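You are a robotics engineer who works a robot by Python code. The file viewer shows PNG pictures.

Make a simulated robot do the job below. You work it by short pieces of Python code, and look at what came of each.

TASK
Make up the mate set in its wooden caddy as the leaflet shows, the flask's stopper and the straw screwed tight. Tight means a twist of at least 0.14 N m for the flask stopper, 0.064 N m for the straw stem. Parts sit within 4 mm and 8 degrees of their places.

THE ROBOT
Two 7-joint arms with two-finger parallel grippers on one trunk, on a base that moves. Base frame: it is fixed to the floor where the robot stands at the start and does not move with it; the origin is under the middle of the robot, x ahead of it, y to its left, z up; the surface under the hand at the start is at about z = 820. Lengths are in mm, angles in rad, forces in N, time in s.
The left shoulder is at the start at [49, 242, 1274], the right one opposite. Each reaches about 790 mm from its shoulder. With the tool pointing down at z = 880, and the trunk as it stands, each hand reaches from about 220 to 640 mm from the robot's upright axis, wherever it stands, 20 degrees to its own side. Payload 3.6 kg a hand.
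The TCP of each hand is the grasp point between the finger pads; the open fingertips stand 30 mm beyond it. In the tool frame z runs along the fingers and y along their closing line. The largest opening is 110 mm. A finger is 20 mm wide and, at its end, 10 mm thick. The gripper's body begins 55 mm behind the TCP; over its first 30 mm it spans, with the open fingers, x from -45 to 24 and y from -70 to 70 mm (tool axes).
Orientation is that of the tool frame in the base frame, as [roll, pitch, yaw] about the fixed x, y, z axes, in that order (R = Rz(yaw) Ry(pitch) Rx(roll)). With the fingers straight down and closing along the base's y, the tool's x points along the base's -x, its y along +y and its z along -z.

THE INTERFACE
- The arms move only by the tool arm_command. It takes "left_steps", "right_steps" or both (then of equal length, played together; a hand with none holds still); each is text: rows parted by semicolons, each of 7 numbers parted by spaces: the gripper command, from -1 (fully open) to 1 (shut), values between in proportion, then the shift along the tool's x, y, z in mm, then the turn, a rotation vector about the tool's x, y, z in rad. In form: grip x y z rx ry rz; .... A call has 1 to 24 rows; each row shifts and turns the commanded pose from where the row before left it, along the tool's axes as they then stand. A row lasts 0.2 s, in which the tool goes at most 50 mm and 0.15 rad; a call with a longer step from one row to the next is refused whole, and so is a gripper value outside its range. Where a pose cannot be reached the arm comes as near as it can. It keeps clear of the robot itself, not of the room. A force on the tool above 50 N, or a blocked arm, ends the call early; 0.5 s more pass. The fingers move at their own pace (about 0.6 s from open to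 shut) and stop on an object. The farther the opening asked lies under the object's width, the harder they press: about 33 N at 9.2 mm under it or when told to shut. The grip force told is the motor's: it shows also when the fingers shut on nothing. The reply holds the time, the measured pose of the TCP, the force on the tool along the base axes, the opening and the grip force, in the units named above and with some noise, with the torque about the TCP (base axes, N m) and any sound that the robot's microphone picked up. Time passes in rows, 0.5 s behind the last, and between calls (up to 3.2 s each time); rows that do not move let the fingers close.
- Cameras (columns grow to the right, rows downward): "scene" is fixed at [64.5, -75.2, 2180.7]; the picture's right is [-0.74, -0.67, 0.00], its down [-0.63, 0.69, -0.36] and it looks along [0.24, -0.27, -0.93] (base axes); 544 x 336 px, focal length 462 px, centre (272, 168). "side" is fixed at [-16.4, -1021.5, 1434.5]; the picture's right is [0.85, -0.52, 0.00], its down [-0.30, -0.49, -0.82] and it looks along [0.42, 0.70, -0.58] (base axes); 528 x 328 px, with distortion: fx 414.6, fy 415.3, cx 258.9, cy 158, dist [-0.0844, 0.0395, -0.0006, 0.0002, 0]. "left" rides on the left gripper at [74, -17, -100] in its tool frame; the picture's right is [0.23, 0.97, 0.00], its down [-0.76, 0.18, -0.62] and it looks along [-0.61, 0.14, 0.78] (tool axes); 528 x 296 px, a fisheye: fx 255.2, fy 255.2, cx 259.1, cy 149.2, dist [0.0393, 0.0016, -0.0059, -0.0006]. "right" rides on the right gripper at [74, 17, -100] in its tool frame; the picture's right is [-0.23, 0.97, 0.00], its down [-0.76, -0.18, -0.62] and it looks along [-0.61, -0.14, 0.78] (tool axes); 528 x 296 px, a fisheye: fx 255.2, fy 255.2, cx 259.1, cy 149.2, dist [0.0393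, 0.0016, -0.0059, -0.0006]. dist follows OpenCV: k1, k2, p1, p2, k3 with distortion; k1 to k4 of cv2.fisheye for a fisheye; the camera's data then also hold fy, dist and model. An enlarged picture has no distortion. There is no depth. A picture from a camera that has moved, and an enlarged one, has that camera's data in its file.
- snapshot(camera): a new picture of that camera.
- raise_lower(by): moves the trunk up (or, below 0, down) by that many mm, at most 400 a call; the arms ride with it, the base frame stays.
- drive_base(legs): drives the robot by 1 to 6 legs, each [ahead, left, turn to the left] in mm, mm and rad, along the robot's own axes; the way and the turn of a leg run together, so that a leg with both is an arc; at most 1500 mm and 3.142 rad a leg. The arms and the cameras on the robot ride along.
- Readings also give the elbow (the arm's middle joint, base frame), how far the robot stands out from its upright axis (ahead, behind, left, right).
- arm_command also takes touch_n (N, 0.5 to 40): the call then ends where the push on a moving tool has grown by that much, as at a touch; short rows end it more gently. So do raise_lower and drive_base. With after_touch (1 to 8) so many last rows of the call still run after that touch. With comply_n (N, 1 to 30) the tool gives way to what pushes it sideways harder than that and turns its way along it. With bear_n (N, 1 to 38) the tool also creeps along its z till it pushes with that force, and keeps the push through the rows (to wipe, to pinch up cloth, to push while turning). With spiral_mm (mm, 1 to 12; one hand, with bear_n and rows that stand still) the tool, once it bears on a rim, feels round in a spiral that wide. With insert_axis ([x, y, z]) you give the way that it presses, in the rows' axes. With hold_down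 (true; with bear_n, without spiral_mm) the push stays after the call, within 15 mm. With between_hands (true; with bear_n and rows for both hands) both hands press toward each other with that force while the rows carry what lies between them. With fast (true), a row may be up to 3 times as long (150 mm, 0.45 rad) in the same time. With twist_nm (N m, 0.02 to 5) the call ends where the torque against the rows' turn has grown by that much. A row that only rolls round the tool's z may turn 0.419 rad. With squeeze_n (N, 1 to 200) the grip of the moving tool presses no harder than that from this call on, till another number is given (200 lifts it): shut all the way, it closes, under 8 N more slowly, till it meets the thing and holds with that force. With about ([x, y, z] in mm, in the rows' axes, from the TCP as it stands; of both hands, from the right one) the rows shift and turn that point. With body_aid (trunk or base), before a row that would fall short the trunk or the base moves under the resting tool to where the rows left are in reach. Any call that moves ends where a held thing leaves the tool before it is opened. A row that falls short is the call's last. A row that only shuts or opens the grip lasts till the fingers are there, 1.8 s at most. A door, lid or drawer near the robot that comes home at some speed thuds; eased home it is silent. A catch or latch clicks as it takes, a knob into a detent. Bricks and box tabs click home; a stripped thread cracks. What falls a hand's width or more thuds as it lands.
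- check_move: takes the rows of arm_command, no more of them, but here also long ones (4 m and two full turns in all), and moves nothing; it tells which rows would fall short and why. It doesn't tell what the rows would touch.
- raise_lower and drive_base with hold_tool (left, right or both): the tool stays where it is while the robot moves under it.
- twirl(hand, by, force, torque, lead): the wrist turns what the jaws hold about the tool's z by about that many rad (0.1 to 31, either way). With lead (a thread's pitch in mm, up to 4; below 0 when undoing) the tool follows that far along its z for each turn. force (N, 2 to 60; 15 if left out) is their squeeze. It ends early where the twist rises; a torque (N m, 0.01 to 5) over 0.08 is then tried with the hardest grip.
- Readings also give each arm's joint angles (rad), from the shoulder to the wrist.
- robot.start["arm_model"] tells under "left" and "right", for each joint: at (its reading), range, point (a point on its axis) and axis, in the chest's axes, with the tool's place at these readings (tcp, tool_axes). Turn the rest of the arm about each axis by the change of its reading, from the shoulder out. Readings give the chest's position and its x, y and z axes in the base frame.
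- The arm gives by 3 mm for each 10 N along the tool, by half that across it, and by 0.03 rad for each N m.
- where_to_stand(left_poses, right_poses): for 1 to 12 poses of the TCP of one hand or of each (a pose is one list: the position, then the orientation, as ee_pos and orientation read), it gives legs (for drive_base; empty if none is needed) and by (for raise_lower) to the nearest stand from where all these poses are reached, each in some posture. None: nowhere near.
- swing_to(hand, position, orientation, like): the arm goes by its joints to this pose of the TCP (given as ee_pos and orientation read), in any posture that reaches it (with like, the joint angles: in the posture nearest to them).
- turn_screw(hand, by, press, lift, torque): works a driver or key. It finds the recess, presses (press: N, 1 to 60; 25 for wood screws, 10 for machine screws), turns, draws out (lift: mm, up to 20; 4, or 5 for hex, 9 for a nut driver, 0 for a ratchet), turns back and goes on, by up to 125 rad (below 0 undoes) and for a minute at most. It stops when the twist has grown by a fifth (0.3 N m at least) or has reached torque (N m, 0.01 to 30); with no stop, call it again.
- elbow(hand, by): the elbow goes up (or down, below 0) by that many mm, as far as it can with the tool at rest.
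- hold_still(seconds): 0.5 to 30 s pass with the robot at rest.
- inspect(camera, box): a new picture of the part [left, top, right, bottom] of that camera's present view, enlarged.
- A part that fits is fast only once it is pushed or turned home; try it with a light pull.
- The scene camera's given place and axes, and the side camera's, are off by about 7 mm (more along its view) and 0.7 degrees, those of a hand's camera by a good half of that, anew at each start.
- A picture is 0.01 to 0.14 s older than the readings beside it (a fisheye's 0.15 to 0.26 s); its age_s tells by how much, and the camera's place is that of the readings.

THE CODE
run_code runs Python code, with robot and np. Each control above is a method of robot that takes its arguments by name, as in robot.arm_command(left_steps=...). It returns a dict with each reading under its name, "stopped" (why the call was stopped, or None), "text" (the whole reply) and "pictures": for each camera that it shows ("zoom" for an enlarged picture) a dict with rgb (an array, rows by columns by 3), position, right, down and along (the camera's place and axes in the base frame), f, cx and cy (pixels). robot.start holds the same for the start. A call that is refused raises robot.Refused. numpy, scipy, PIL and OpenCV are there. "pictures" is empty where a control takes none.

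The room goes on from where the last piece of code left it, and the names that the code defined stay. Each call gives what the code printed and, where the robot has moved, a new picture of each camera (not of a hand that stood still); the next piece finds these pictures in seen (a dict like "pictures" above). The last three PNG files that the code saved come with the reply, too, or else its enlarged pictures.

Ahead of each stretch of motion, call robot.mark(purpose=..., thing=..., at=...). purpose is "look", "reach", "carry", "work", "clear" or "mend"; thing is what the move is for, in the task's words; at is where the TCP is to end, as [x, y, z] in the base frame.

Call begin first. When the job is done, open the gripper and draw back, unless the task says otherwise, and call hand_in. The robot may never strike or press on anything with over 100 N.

Request:
begin()

```text
The code runs in /workdir/runs/start0.
t: 0.0
left_ee_pos: [349.0, -14.6, 1149.1]
left_orientation: [3.141, 0.0, -3.141]
left_wrist_force: [0.1, 0.2, -1.0]
left_moment: [0.02, -0.01, 0.03]
left_width: 109.9
left_grasp_force: 0.1
left_joint angles: [1.902, 0.202, -1.604, 1.892, 2.384, -1.827, 2.253]
left_elbow: [350.6, 277.1, 1350.3]
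right_ee_pos: [384.3, -439.6, 1177.4]
right_orientation: [-3.14, 0.001, -3.14]
right_wrist_force: [0.5, 0.7, -0.3]
right_moment: [-0.01, -0.04, 0.01]
right_width: 110.0
right_grasp_force: 0.2
right_joint angles: [1.375, 1.377, -0.948, 1.885, 2.604, -2.487, 1.475]
right_elbow: [132.7, -542.5, 1267.9]
trunk travel left (down, up): [-388.0, 375.0]
robot x, y, heading: [-0.9, -2.2, -0.004]
stands out: [433.0, 279.0, 329.0, 611.0]
chest position: [29.7, -1.0, 1275.8]
chest axes: [[0.9968, 0.0, -0.0803], [0.0, 1.0, 0.0002], [0.0803, -0.0002, 0.9968]]
at 0 s; pictures: scene, right, left, side
```

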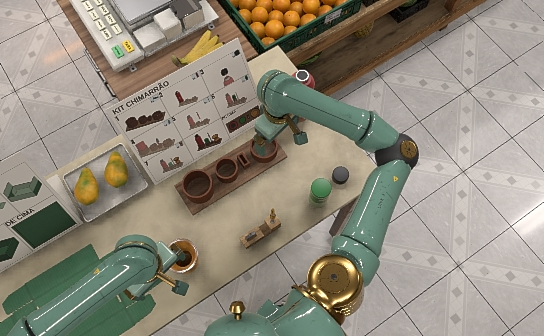

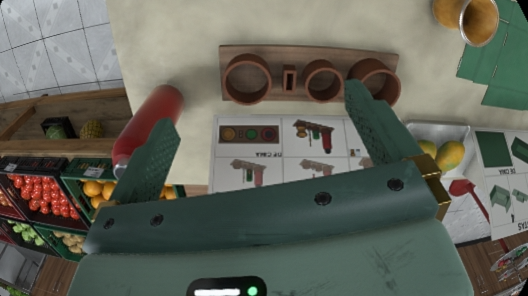

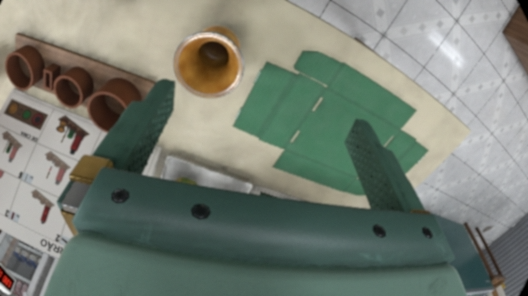

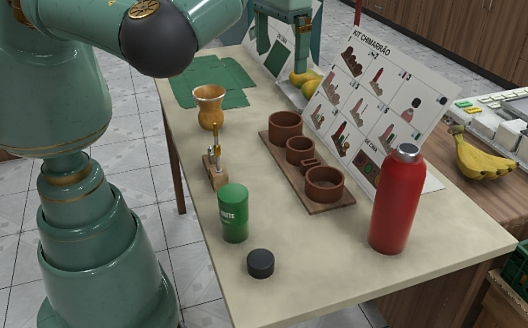

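```python
from PIL import Image
import cv2
print(robot.start.keys())
print(robot.start['arm_model'])
def zoom(cam, box, name=None):
    r = robot.inspect(camera=cam, box=box)
    p = r['pictures']['zoom']
    if name: Image.fromarray(p['rgb']).save(name)
    return p
z1 = zoom('scene',[100,30,280,190],'z1.png')
z2 = zoom('side',[290,15,470,200],'z2.png')
print({k:v for k,v in z1.items() if k!='rgb'}, z1['rgb'].shape)
print({k:v for k,v in robot.start['pictures']['right'].items() if k!='rgb'})
```

```text
dict_keys(['stopped', 'text', 't', 'left_ee_pos', 'left_orientation', 'left_wrist_force', 'left_moment', 'left_width', 'left_grasp_force', 'left_joint angles', 'left_elbow', 'right_ee_pos', 'right_orientation', 'right_wrist_force', 'right_moment', 'right_width', 'right_grasp_force', 'right_joint angles', 'right_elbow', 'trunk travel left (down, up)', 'robot x, y, heading', 'stands out', 'chest position', 'chest axes', 'pictures', 'arm_model'])
{'left': {'at': [1.90241, 0.20246, -1.60448, 1.89211, 2.38464, -1.82684, 2.25392], 'range': [[-1.15192, 2.96706], [-0.40143, 2.56563], [-2.56563, 2.56563], [0.03491, 2.51327], [-2.86234, 2.86234], [-2.86234, 2.86234], [-3.00197, 3.00197]], 'point': [[19.4, 173.9, 0.2], [19.4, 242.0, 0.2], [106.1, 260.8, 30.1], [314.2, 276.2, 100.8], [332.3, 181.3, 103.6], [312.4, -13.1, 90.1], [316.8, -13.1, 35.3]], 'axis': [[0.0, -1.0, 0.0002], [-0.3259, 0.0002, 0.9454], [-0.9261, -0.2012, -0.3192], [0.3193, 0.0328, -0.9471], [0.1018, 0.9924, 0.0688], [-0.7103, 0.5461, 0.4441], [-0.081, 0.0, 0.9967]], 'slides': [False, False, False, False, False, False, False], 'tcp': [327.8, -13.1, -99.3], 'tool_axes': [[-0.9967, -0.0008, -0.081], [-0.0008, 1.0, -0.0001], [0.081, 0.0, -0.9967]]}, 'right': {'at': [1.37567, 1.37724, -0.94806, 1.88478, 2.60438, -2.48657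, 1.4748], 'range': [[-1.15192, 2.96706], [-0.40143, 2.56563], [-2.56563, 2.56563], [0.03491, 2.51327], [-2.86234, 2.86234], [-2.86234, 2.86234], [-3.00197, 3.00197]], 'point': [[19.4, -173.4, 0.3], [19.4, -241.4, 0.3], [37.1, -333.3, -3.2], [104.4, -543.1, 0.9], [190.8, -527.2, 41.3], [346.0, -438.7, 121.4], [350.5, -438.8, 66.6]], 'axis': [[0.0, -1.0, 0.0002], [-0.1934, -0.0002, -0.9811], [0.1887, -0.9813, -0.037], [-0.4044, -0.112, 0.9077], [0.7928, 0.4518, 0.4089], [0.8994, -0.0829, -0.4291], [0.0804, -0.0013, -0.9968]], 'slides': [False, False, False, False, False, False, False], 'tcp': [361.3, -439.0, -67.9], 'tool_axes': [[-0.9968, -0.0009, -0.0804], [-0.0008, 1.0, -0.0014], [0.0804, -0.0013, -0.9968]]}}
{'position': array([  64.5,  -75.2, 2180.7]), 'right': array([-0.7393, -0.6734,  0.    ]), 'down': array([-0.6276,  0.6891, -0.3624]), 'along': array([ 0.244 , -0.2679, -0.932 ]), 'f': 969.3, 'cx': 444.2, 'cy': 289.8, 'age_s': 0.11} (336, 544, 3)
{'position': array([ 309.9, -421.5, 1278.9]), 'right': array([ 0.2255,  0.9742, -0.0014]), 'down': array([ 0.7625, -0.1756,  0.6227]), 'along': array([ 0.6063, -0.1415, -0.7825]), 'f': 255.2, 'cx': 259.1, 'cy': 149.2, 'fy': 255.2, 'dist': array([ 0.0393,  0.0016, -0.0059, -0.0006]), 'model': 'fisheye', 'age_s': 0.178}
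at 0 s; pictures: z1.png, z2.png
```

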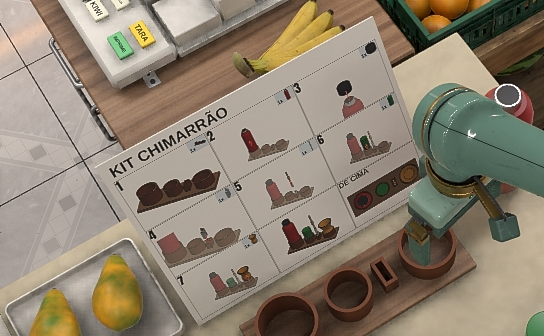

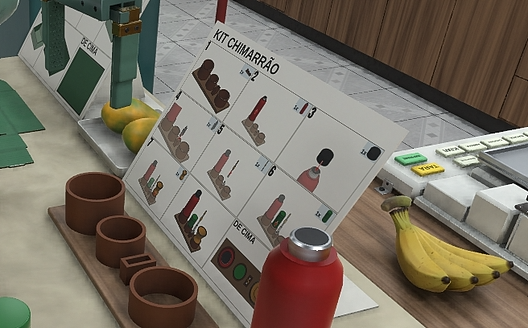

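```python
def up(p,s=2):
    return cv2.resize(p['rgb'],None,fx=s,fy=s,interpolation=cv2.INTER_CUBIC)
a=zoom('scene',[110,85,200,141]); b=zoom('scene',[165,45,255,101]); c=zoom('scene',[120,125,210,181]); d=zoom('scene',[180,95,270,151])
Image.fromarray(np.vstack([np.hstack([up(a,1.7),up(b,1.7)]),np.hstack([up(c,1.7),up(d,1.7)])])).save('z1.png')
```

```text
at 0 s; pictures: z1.png
```

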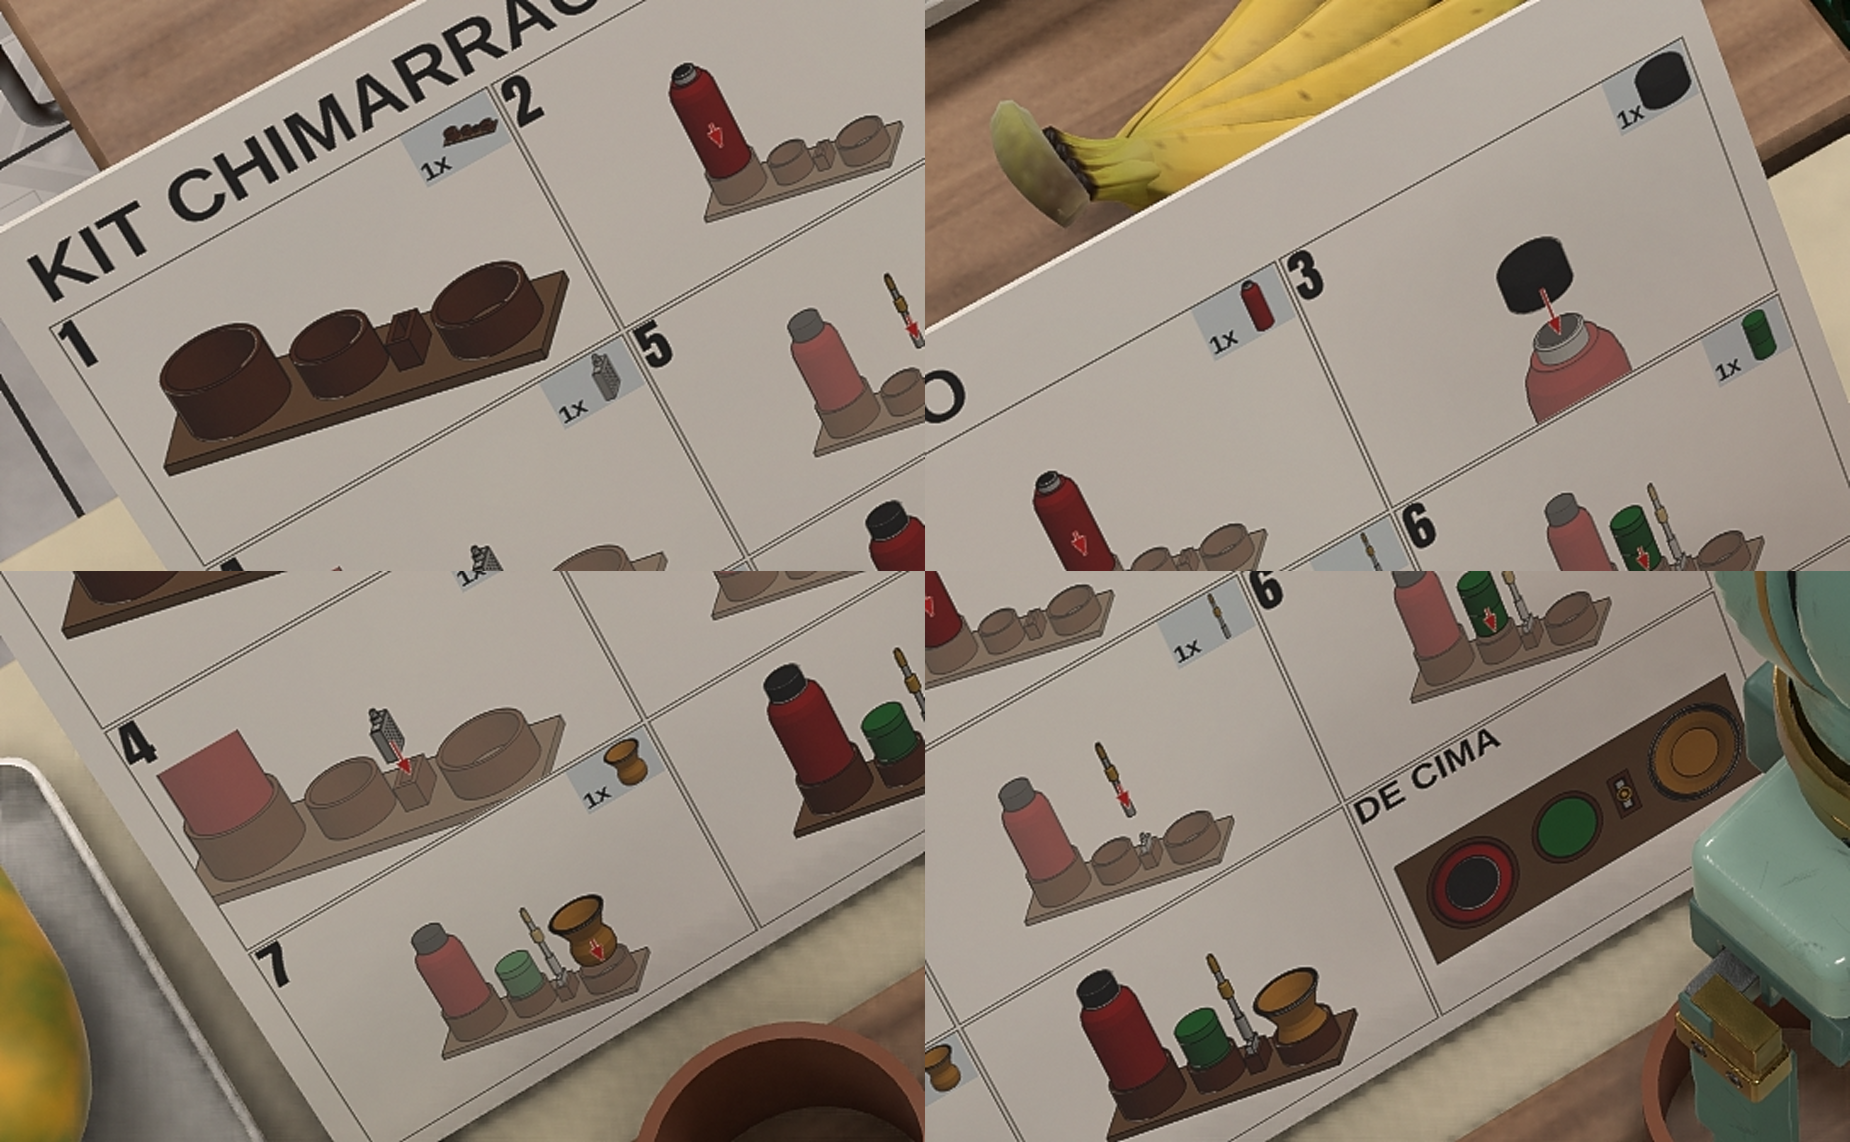

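```python
def grid(ps,name,s=1.7,nc=2):
    ims=[up(p,s) if isinstance(p,dict) else p for p in ps]
    h=max(i.shape[0] for i in ims); w=max(i.shape[1] for i in ims)
    ims=[np.pad(i,((0,h-i.shape[0]),(0,w-i.shape[1]),(0,0))) for i in ims]
    while len(ims)%nc: ims.append(np.zeros_like(ims[0]))
    Image.fromarray(np.vstack([np.hstack(ims[i:i+nc]) for i in range(0,len(ims),nc)])).save(name)
a=zoom('scene',[220,198,310,254]); b=zoom('side',[165,125,275,193]); c=zoom('side',[250,105,400,220]); d=zoom('scene',[170,130,300,220])
grid([a,b,c,d],'z1.png')
a=zoom('scene',[290,158,380,214]); b=zoom('side',[180,180,340,285]); c=zoom('side',[165,80,255,136]); d=zoom('scene',[140,228,230,284])
grid([a,b,c,d],'z2.png')
```

```text
at 0 s; pictures: z1.png, z2.png
```

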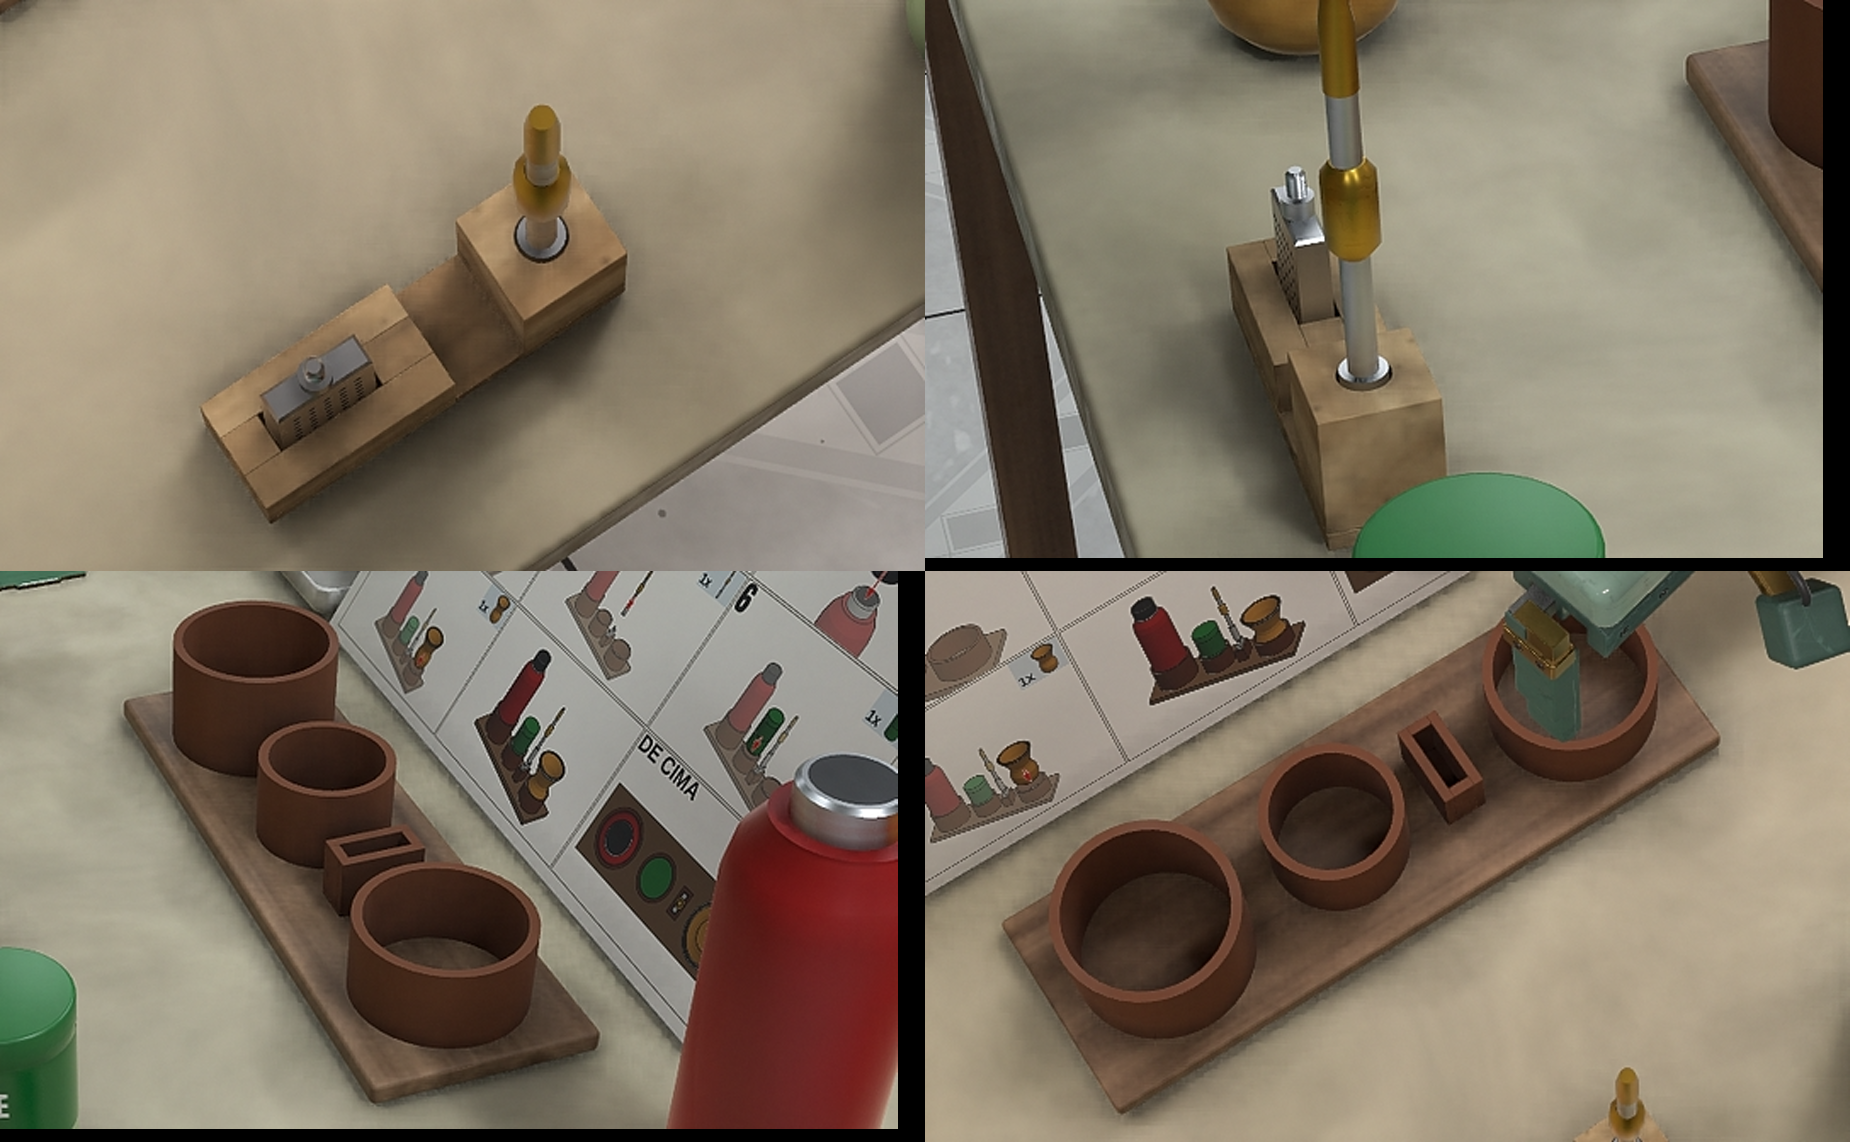

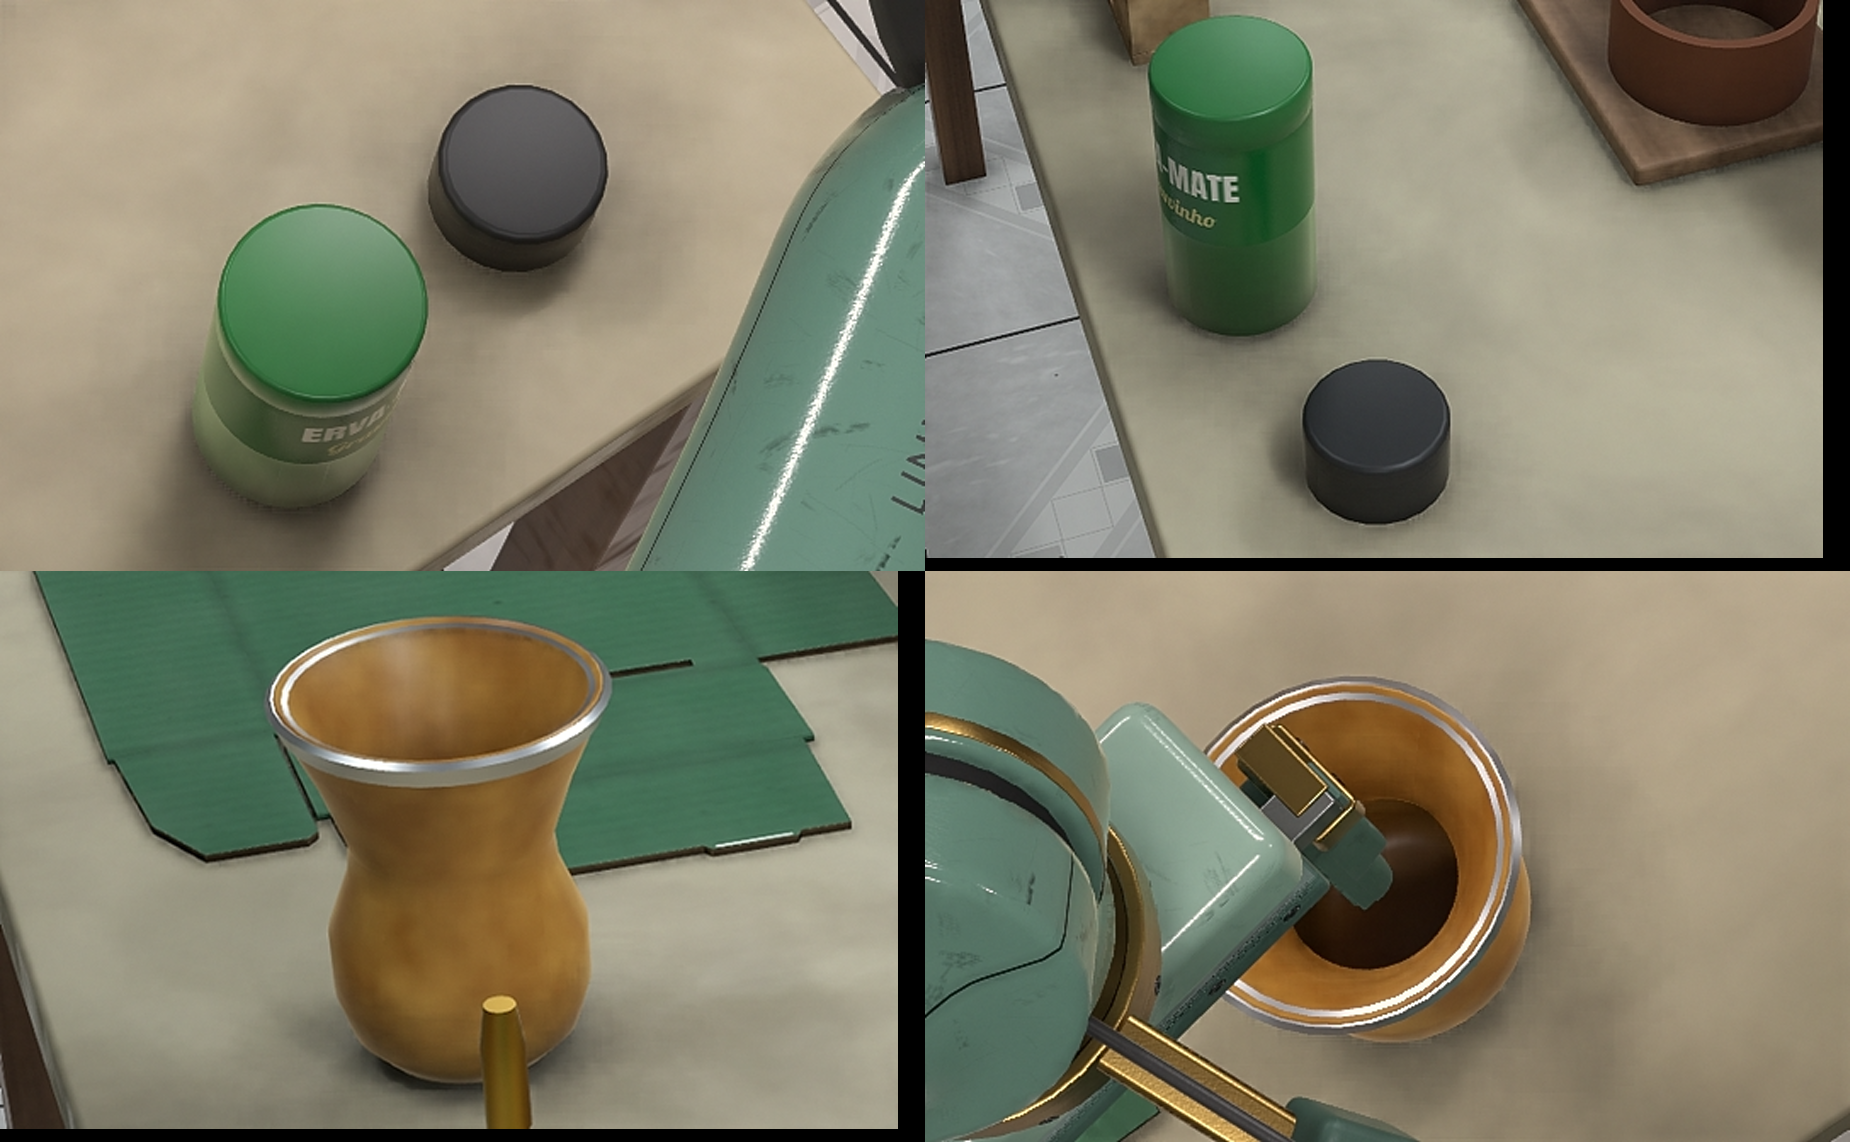

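```python
Z={}
def take(key,cam,box):
    p=zoom(cam,box); p['cam']=cam; Z[key]=p; return p
take('r_caddy','right',[210,20,410,132]); take('r_flask','right',[90,70,220,190]); take('l_gourd','left',[150,20,280,105]); take('l_caddy','left',[0,25,170,140])
grid([Z['r_caddy'],Z['r_flask'],Z['l_gourd'],Z['l_caddy']],'z1.png')
take('sd_flask','side',[320,135,480,260]); take('sc_flask','scene',[258,55,348,111]); take('sd_flasktop','side',[360,135,450,191]); take('r_gourd','right',[415,0,515,60])
grid([Z['sd_flask'],Z['sc_flask'],Z['sd_flasktop'],Z['r_gourd']],'z2.png')
for k,p in Z.items(): print(k,{a:(np.round(b,3) if isinstance(b,np.ndarray) else b) for a,b in p.items() if a!='rgb'},p['rgb'].shape)
```

```text
r_caddy {'position': array([ 309.9, -421.5, 1278.9]), 'right': array([ 0.226,  0.974, -0.001]), 'down': array([ 0.762, -0.176,  0.623]), 'along': array([ 0.606, -0.142, -0.782]), 'f': 564.7, 'cx': 119.0, 'cy': 458.2, 'age_s': 0.178, 'cam': 'right'} (528, 528, 3)
r_flask {'position': array([ 309.9, -421.5, 1278.9]), 'right': array([ 0.226,  0.974, -0.001]), 'down': array([ 0.762, -0.176,  0.623]), 'along': array([ 0.606, -0.142, -0.782]), 'f': 830.2, 'cx': 656.0, 'cy': 340.2, 'age_s': 0.178, 'cam': 'right'} (528, 528, 3)
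l_gourd {'position': array([ 274. ,  -30.6, 1249.7]), 'right': array([-0.228,  0.974,  0.001]), 'down': array([0.761, 0.177, 0.624]), 'along': array([ 0.607,  0.142, -0.782]), 'f': 908.2, 'cx': 447.0, 'cy': 608.0, 'age_s': 0.181, 'cam': 'left'} (528, 528, 3)
l_caddy {'position': array([ 274. ,  -30.6, 1249.7]), 'right': array([-0.228,  0.974,  0.001]), 'down': array([0.761, 0.177, 0.624]), 'along': array([ 0.607,  0.142, -0.782]), 'f': 392.5, 'cx': 670.1, 'cy': 431.8, 'age_s': 0.181, 'cam': 'left'} (528, 528, 3)
sd_flask {'position': array([  -16.4, -1021.5,  1434.5]), 'right': array([ 0.855, -0.519,  0.   ]), 'down': array([-0.299, -0.492, -0.818]), 'along': array([ 0.424,  0.699, -0.576]), 'f': 1064.0, 'cx': -105.7, 'cy': 59.9, 'age_s': 0.095, 'cam': 'side'} (328, 528, 3)
sc_flask {'position': array([  64.5,  -75.2, 2180.7]), 'right': array([-0.739, -0.673,  0.   ]), 'down': array([-0.628,  0.689, -0.362]), 'along': array([ 0.244, -0.268, -0.932]), 'f': 2769.5, 'cx': 86.0, 'cy': 678.0, 'age_s': 0.11, 'cam': 'scene'} (336, 544, 3)
sd_flasktop {'position': array([  -16.4, -1021.5,  1434.5]), 'right': array([ 0.855, -0.519,  0.   ]), 'down': array([-0.299, -0.492, -0.818]), 'along': array([ 0.424,  0.699, -0.576]), 'f': 2359.3, 'cx': -578.2, 'cy': 134.8, 'age_s': 0.095, 'cam': 'side'} (328, 528, 3)
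r_gourd {'position': array([ 309.9, -421.5, 1278.9]), 'right': array([ 0.226,  0.974, -0.001]), 'down': array([ 0.762, -0.176,  0.623]), 'along': array([ 0.606, -0.142, -0.782]), 'f': 500.2, 'cx': -359.4, 'cy': 625.1, 'age_s': 0.178, 'cam': 'right'} (528, 528, 3)
at 0 s; pictures: z1.png, z2.png
```

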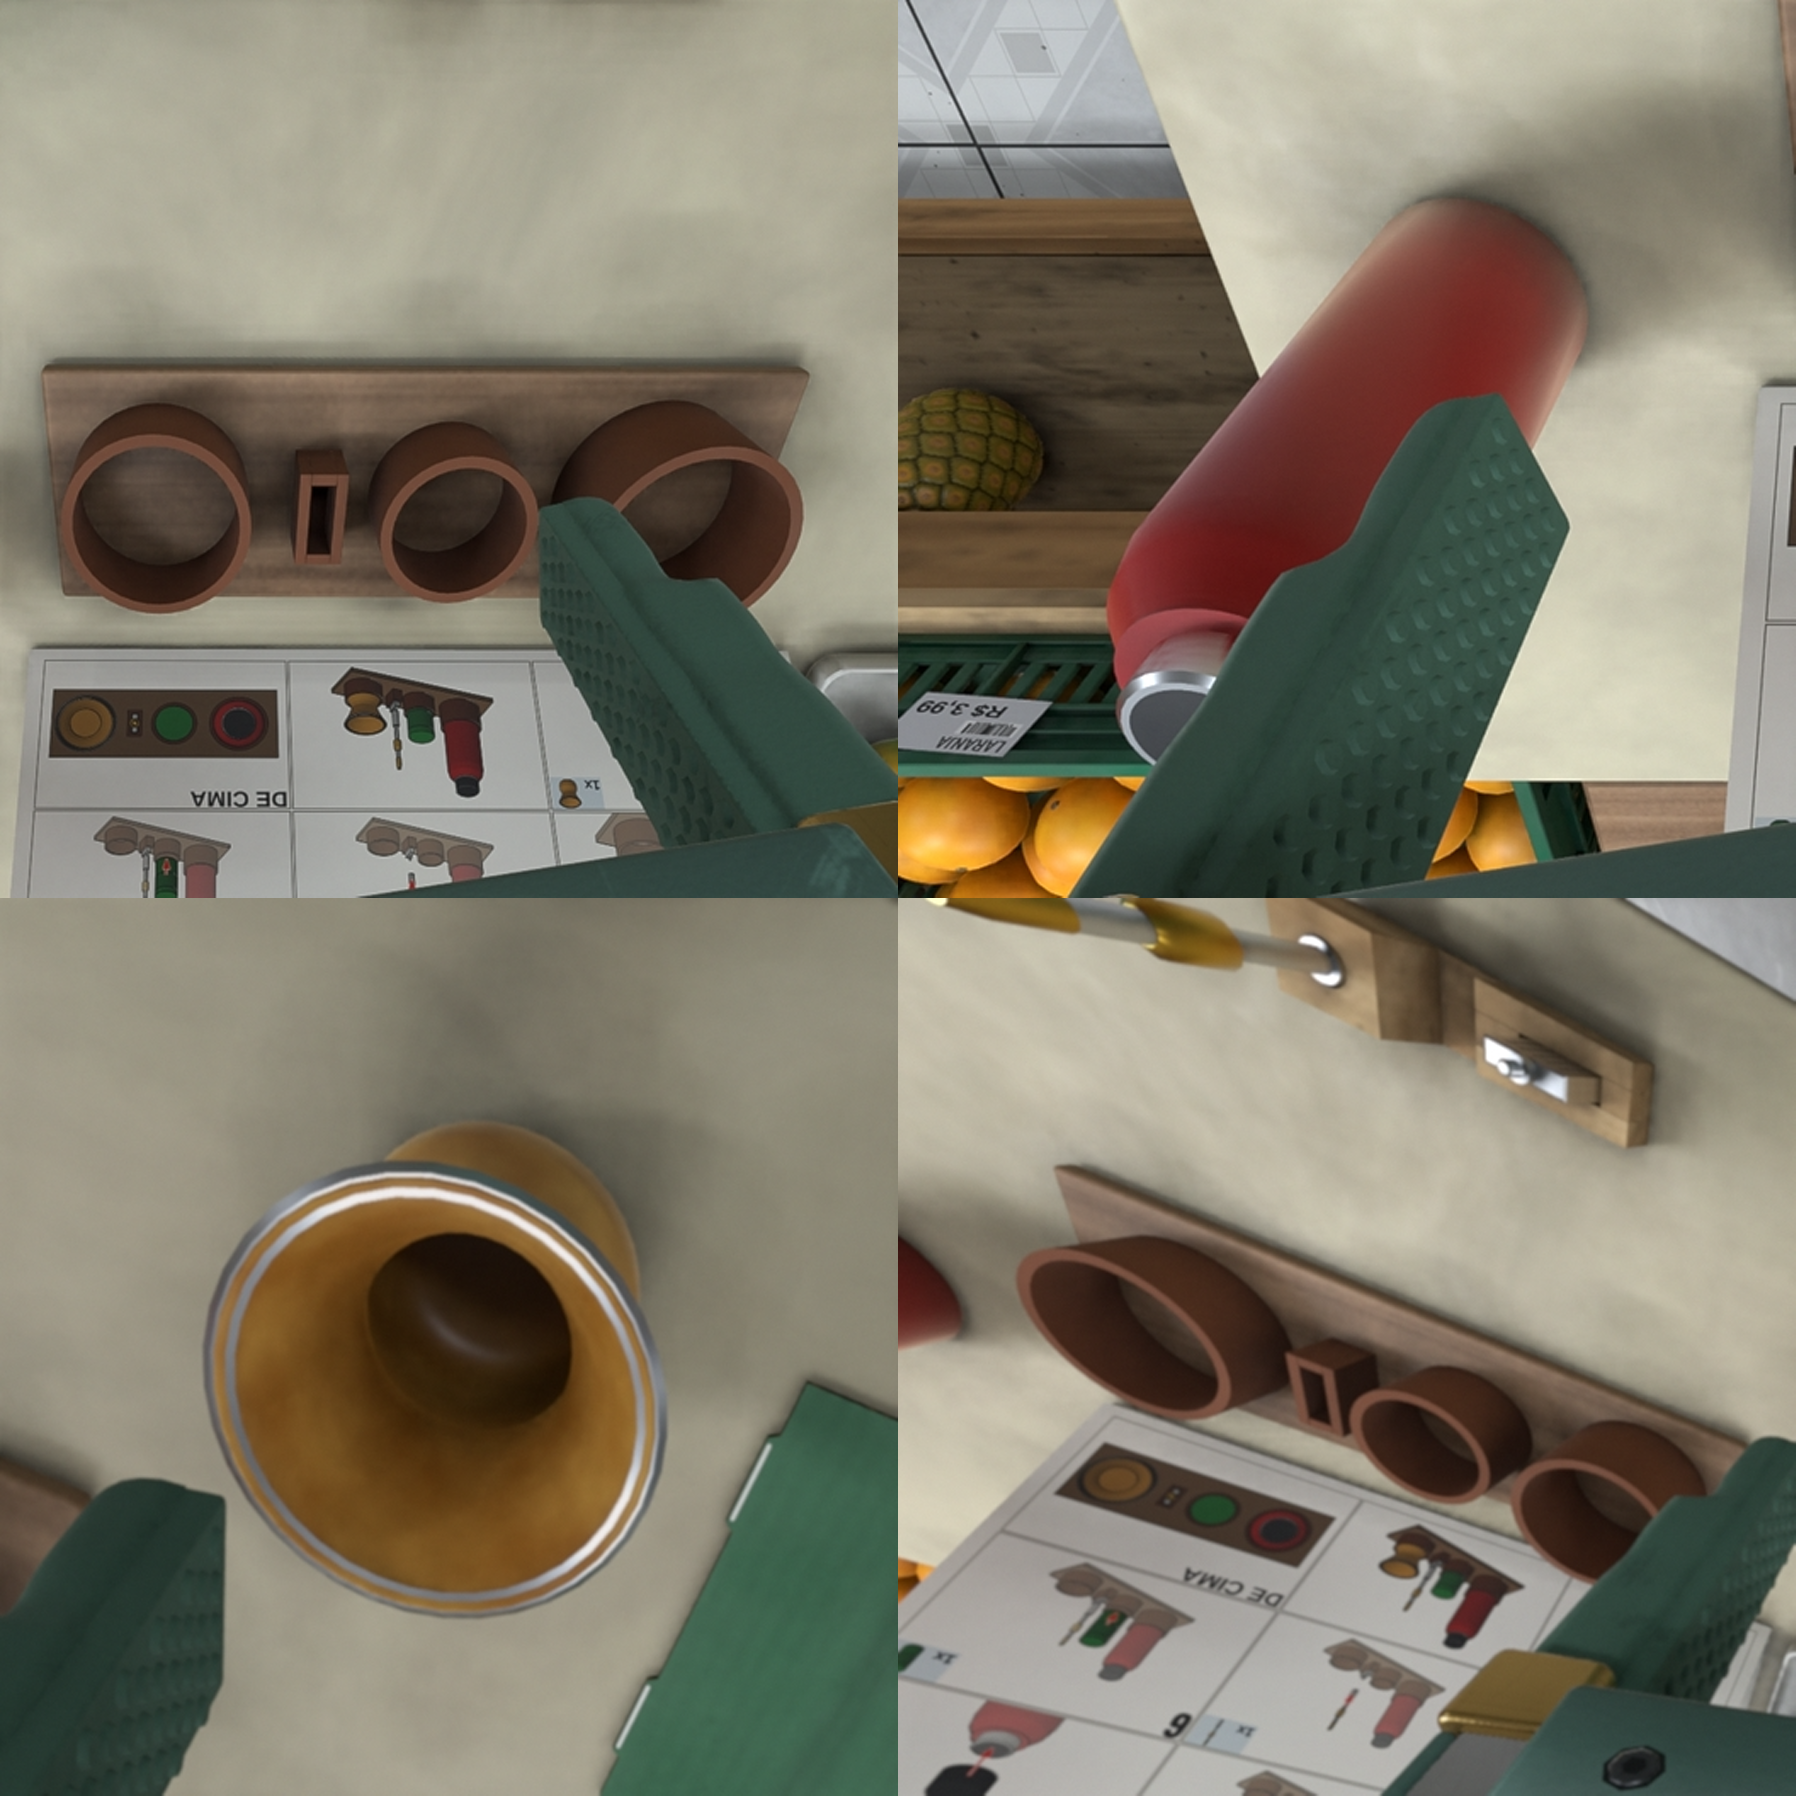

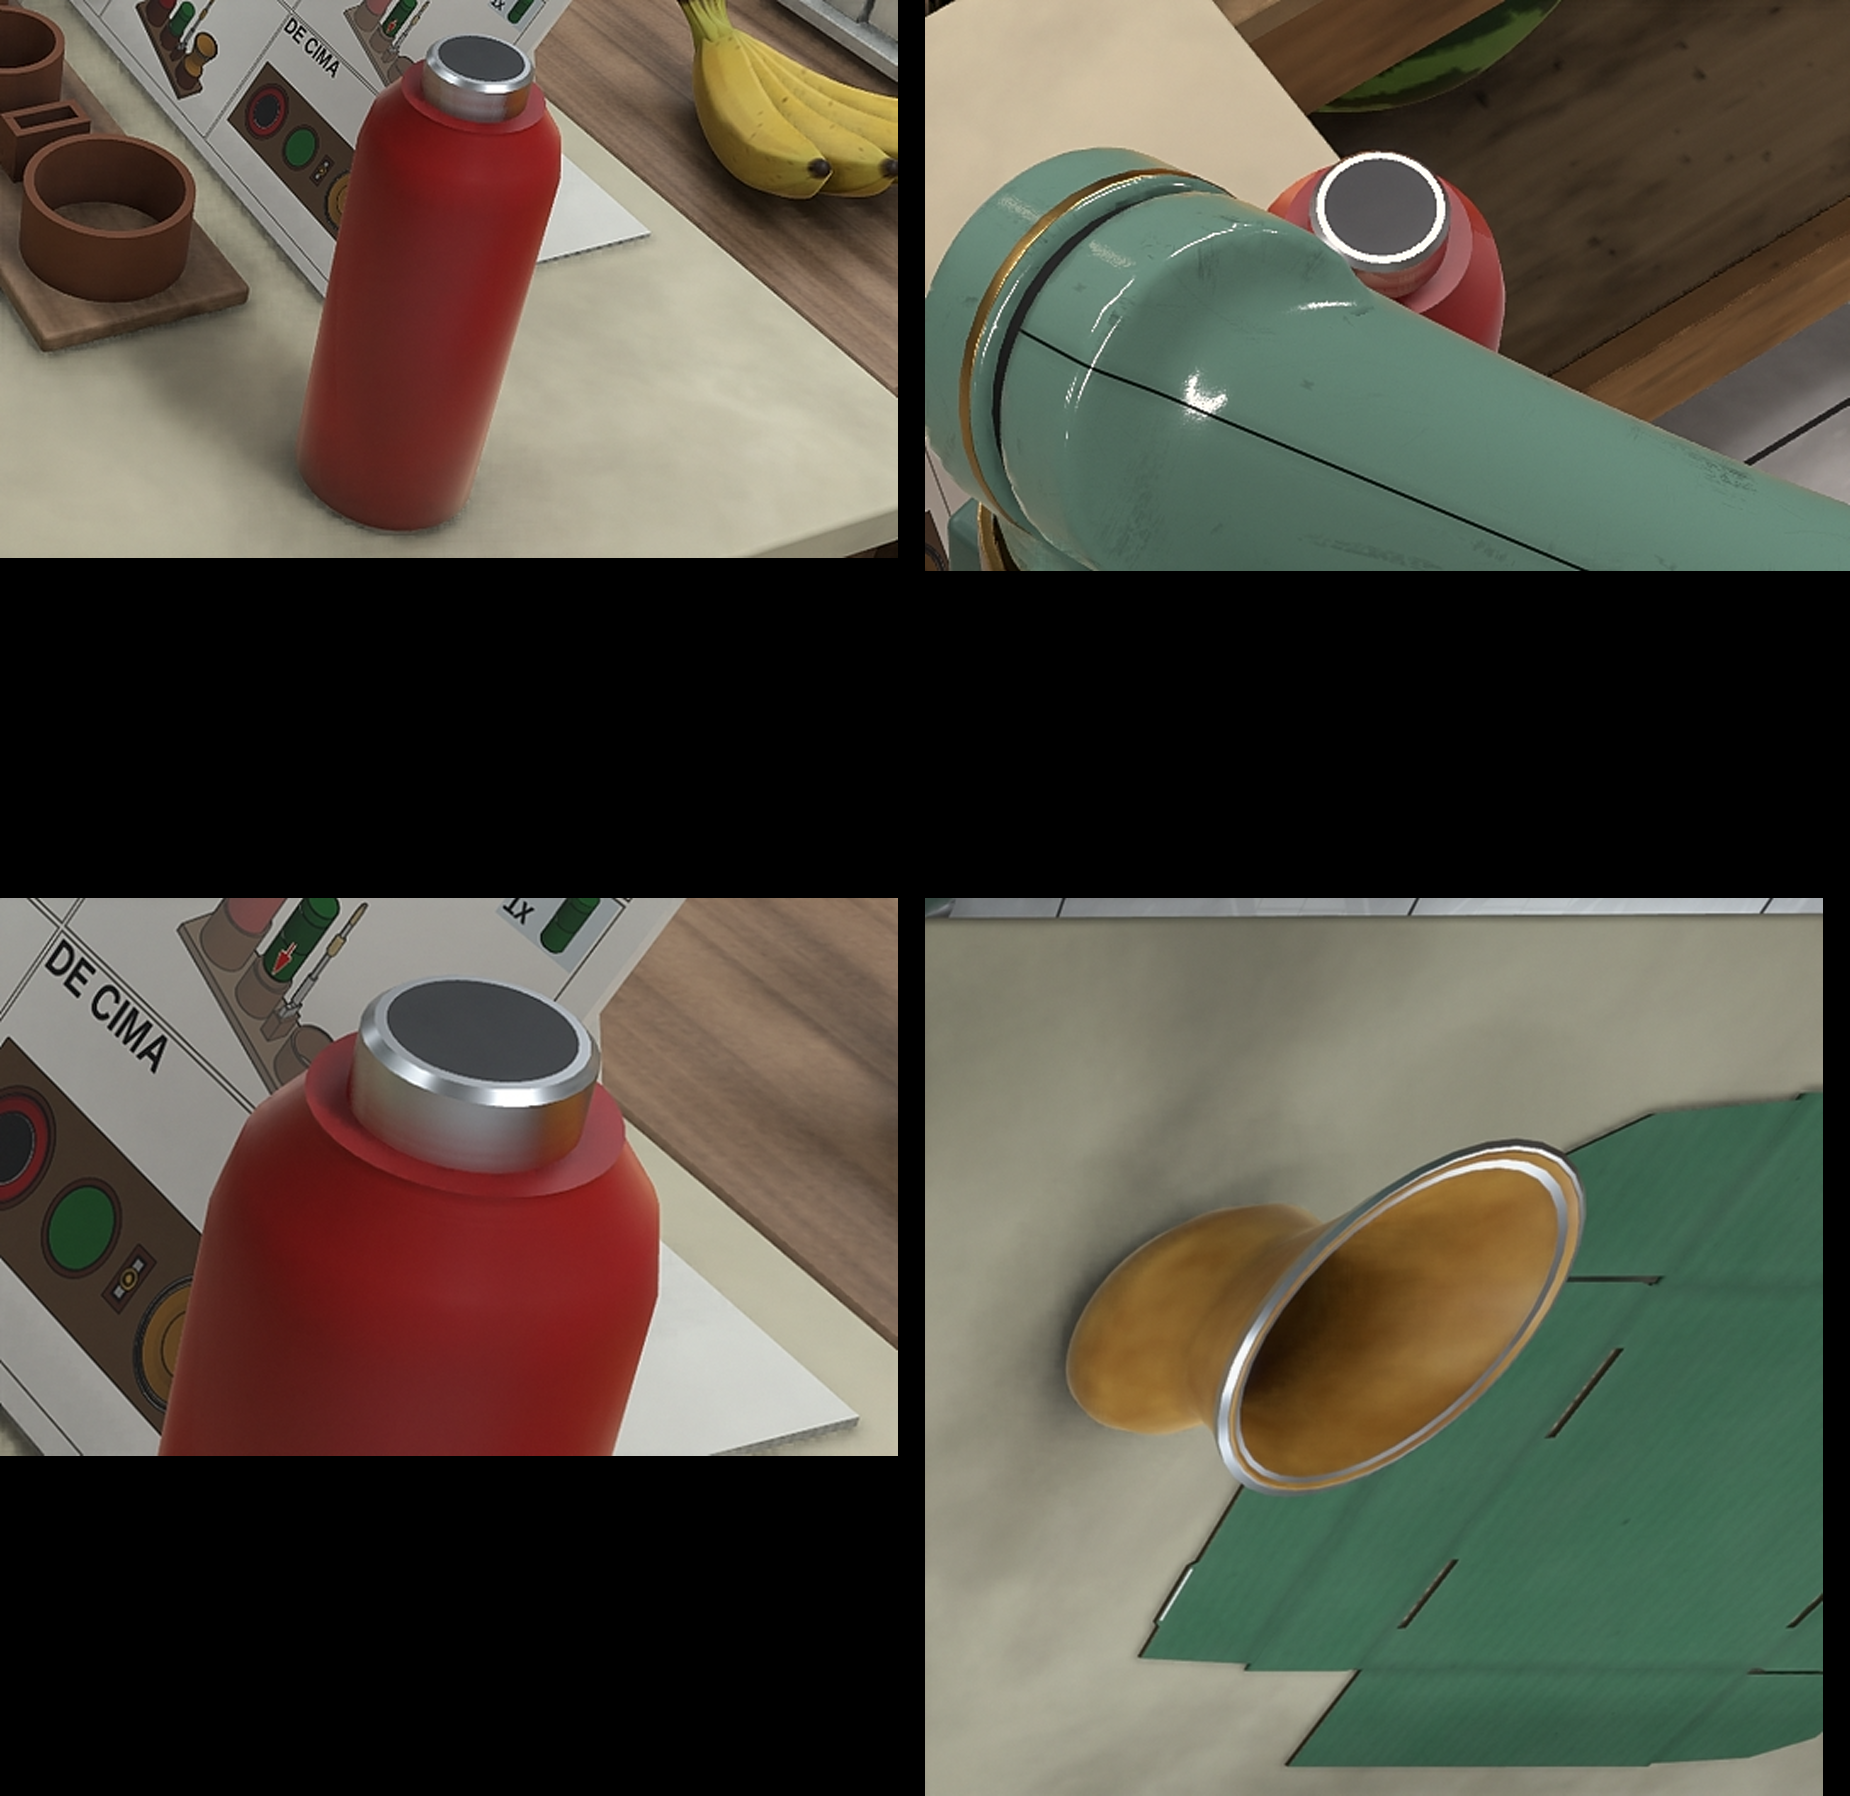

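```python
from scipy.spatial.transform import Rotation as Rot
from scipy.optimize import least_squares
np.set_printoptions(precision=2,suppress=True,linewidth=160)
take('sc_stand','scene',[220,198,310,254]); take('sd_stand','side',[165,125,275,193]); take('sd_caddy','side',[250,105,400,220]); take('sc_caddy','scene',[170,130,300,220])
take('sc_tin','scene',[290,158,380,214]); take('sd_tin','side',[180,180,340,285]); take('sd_gourd','side',[165,80,255,136]); take('sc_gourd','scene',[140,228,230,284])
CAL={c:np.zeros(6) for c in ['scene','side','left','right']}
def campose(p,cal=None):
    cal=CAL if cal is None else cal
    R=np.array([p['right'],p['down'],p['along']],float).T
    if '_R' not in p:
        U,_,Vt=np.linalg.svd(R); p['_R']=U@Vt
    R=p['_R']
    d=cal[p['cam']]
    return np.array(p['position'])+R@d[:3], R@Rot.from_rotvec(d[3:]).as_matrix()
def proj(p,X,cal=None):
    t,R=campose(p,cal); Y=(np.atleast_2d(X)-t)@R
    return np.c_[p['cx']+p['f']*Y[:,0]/Y[:,2], p['cy']+p['f']*Y[:,1]/Y[:,2]]
def ray(p,uv,cal=None):
    t,R=campose(p,cal); uv=np.atleast_2d(uv)
    d=np.c_[(uv[:,0]-p['cx'])/p['f'],(uv[:,1]-p['cy'])/p['f'],np.ones(len(uv))]@R.T
    return t,d/np.linalg.norm(d,axis=1)[:,None]
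def onz(p,uv,z,cal=None):
    t,d=ray(p,uv,cal); return t+d*((z-t[2])/d[:,2])[:,None]
def tri(obs,cal=None):
    A=np.zeros((3,3));b=np.zeros(3)
    for k,uv in obs:
        t,d=ray(Z[k],uv,cal); M=np.eye(3)-np.outer(d[0],d[0]); A+=M;b+=M@t
    X=np.linalg.solve(A,b)
    res=[]
    for k,uv in obs:
        t,d=ray(Z[k],uv,cal); res.append(np.linalg.norm(np.cross(X-t,d[0])))
    return X,np.array(res)
OFF={'sc_stand':(0,0),'sd_stand':(925,0),'sd_caddy':(0,571),'sc_caddy':(925,571),'sc_tin':(0,0),'sd_tin':(925,0),'sd_gourd':(0,571),'sc_gourd':(925,571),
'r_caddy':(0,0),'r_flask':(898,0),'l_gourd':(0,898),'l_caddy':(898,898),'sd_flask':(0,0),'sc_flask':(925,0),'sd_flasktop':(0,898),'r_gourd':(925,898)}
def g(k,u,v,s=1.7): return (k,np.array([(u-OFF[k][0])/s,(v-OFF[k][1])/s]))
PTS={
'slot_fm':[g('sc_caddy',1434,712),g('sd_caddy',424,851),g('r_caddy',296,563),g('l_caddy',1301,1422)],
'slot_fp':[g('sc_caddy',1399,732),g('sd_caddy',407,825),g('r_caddy',342,563),g('l_caddy',1344,1438)],
'slot_np':[g('sc_caddy',1447,799),g('sd_caddy',326,841),g('r_caddy',348,474),g('l_caddy',1331,1372)],
'slot_nm':[g('sc_caddy',1482,778),g('sd_caddy',341,868),g('r_caddy',301,475),g('l_caddy',1286,1354)],
'stemtop':[g('sc_stand',541,118),g('sd_gourd',499,1004)],
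'filtertop':[g('sc_stand',313,367),g('sd_stand',1296,171),g('l_caddy',1505,1068)],
'flasktop':[g('sc_flask',1380,207),g('sd_flasktop',482,1030)],
'tintop':[g('sc_tin',323,301),g('sd_tin',1231,66)],
'stoptop':[g('sc_tin',523,161),g('sd_tin',1376,415)],
'ringA':[g('sc_caddy',1146,911),g('sd_caddy',256,640)],
'ringB':[g('sc_caddy',1332,812),g('sd_caddy',326,759),g('r_caddy',459,530),g('l_caddy',1421,1447)],
'ringC':[g('sc_caddy',1570,670),g('sd_caddy',445,920),g('r_caddy',156,525),g('l_caddy',1125,1334)],
'gourdtop':[g('sd_gourd',438,690),g('sc_gourd',1345,850),g('l_gourd',436,1393),g('r_gourd',1395,1322)],
'card1':[g('sd_gourd',851,824),g('l_gourd',808,1384),g('r_gourd',1140,1657)],
'blk_fp':[g('sc_stand',201,408),g('l_caddy',1629,1146)],
'blk_np':[g('sc_stand',266,510),g('l_caddy',1636,1064),g('sd_stand',1227,247)],
'sblk_fp':[g('sc_stand',457,219),g('l_caddy',1379,1039),g('sd_stand',1410,329)],
'sblk_np':[g('sc_stand',524,322),g('l_caddy',1371,933),g('sd_stand',1288,345)],
'sblk_nm':[g('sc_stand',626,255),g('sd_stand',1317,423)],
'plate_nm':[g('sc_caddy',1719,738),g('sd_caddy',374,1090),g('r_caddy',43,370),g('l_caddy',1055,1168)],
'plate_np':[g('sc_caddy',1121,1107),g('sd_caddy',124,702),g('r_caddy',809,373)],
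}
for k,o in PTS.items(): print(k,*tri(o))
```

```text
slot_fm [ 515.4  -424.89  864.6 ] [6.29 2.1  0.43 5.32]
slot_fp [ 520.34 -404.38  865.41] [7.29 2.49 1.07 6.01]
slot_np [ 478.4  -395.28  865.8 ] [6.52 2.5  0.6  5.8 ]
slot_nm [ 473.61 -415.47  864.81] [5.92 2.22 0.3  5.06]
stemtop [ 294.42 -330.04  993.2 ] [0.52 0.52]
filtertop [ 314.04 -252.88  885.01] [3.87 1.56 3.43]
flasktop [ 487.31 -666.42 1055.8 ] [2. 2.]
tintop [ 249.29 -484.99  934.13] [2.65 2.65]
stoptop [ 246.47 -587.14  851.67] [3.68 3.68]
ringA [ 528.98 -258.28  899.65] [0.91 0.91]
ringB [ 509.61 -350.9   877.84] [5.83 2.84 0.83 5.51]
ringC [ 477.99 -483.48  875.28] [5.57 2.94 1.44 3.86]
gourdtop [400.08 -75.6  930.52] [3.23 6.15 5.64 2.86]
card1 [514.18 -11.87 812.56] [46.78 96.95 50.29]
blk_fp [ 342.04 -235.31  815.36] [0.65 0.65]
blk_np [ 303.54 -219.24  841.73] [4.26 3.77 1.4 ]
sblk_fp [ 317.89 -315.47  864.61] [3.77 3.24 1.77]
sblk_np [ 283.32 -305.97  865.89] [3.81 3.26 2.11]
sblk_nm [ 273.91 -343.3   868.46] [1.19 1.19]
plate_nm [ 413.67 -520.62  831.6 ] [6.53 2.46 1.66 3.81]
plate_np [ 488.85 -190.2   838.07] [1.74 2.44 0.72]
at 0 s; pictures: 029_zoom.png, 030_zoom.png, 031_zoom.png
```

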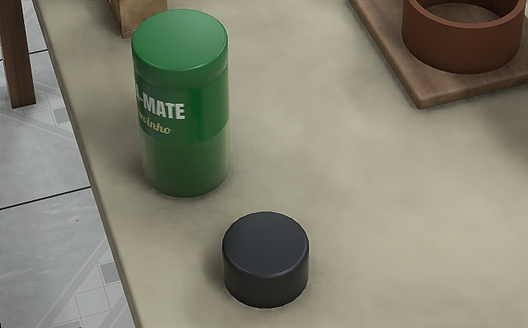

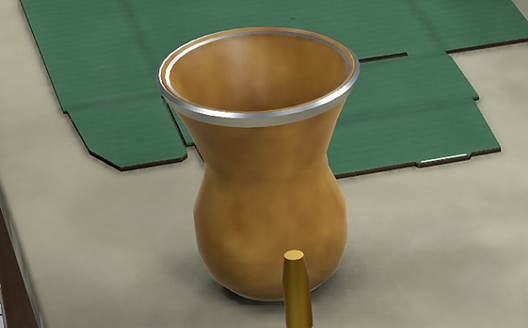

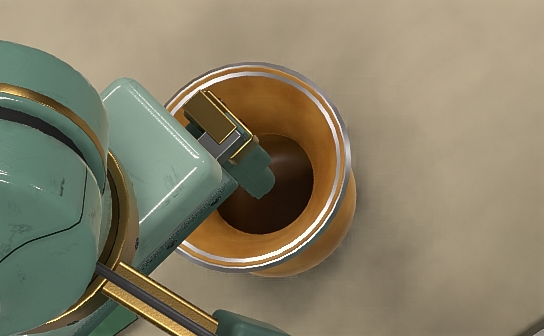

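```python
ST=robot.start
def pose(r,h): return np.array(r[h+'_ee_pos'],float), Rot.from_euler('xyz',r[h+'_orientation']).as_matrix()
take('sd_lfing','side',[235,0,335,80]); take('sc_rfing','scene',[235,100,325,156])
take('r_f1','right',[100,100,200,200]); take('r_f2','right',[330,65,440,175]); take('l_f1','left',[90,65,200,175]); take('l_f2','left',[330,105,430,205])
def fingerpts(P,R,w):
    out=[]
    for sy in (-1,1):
        for sx in (-1,1):
            for t in (0,10):
                out.append(P+R@np.array([sx*10,sy*(w/2+t),30]))
    return np.array(out)
def draw(k,curves=(),pts=(),s=1.7,ticks=False):
    p=Z[k]; im=up(p,s).copy()
    for c in curves:
        uv=proj(p,c)*s-0.5
        if np.abs(uv).max()<1e5: cv2.polylines(im,[np.round(uv*16).astype(np.int32)],False,(0,255,255),1,cv2.LINE_AA,4)
    for X in pts:
        uv=proj(p,X)[0]*s-0.5
        if np.abs(uv).max()<1e5: cv2.circle(im,tuple(int(x) for x in np.round(uv*16)),40,(255,0,255),1,cv2.LINE_AA,4)
    return im
FL=fingerpts(*pose(ST,'left'),110); FR=fingerpts(*pose(ST,'right'),110)
grid([draw('sd_lfing',pts=FL),draw('sc_rfing',pts=FR),draw('sc_gourd',pts=FL)],'z1.png')
grid([draw('r_f1',pts=FR),draw('r_f2',pts=FR),draw('l_f1',pts=FL),draw('l_f2',pts=FL)],'z2.png')
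```

```text
at 0 s; pictures: z1.png, z2.png
```

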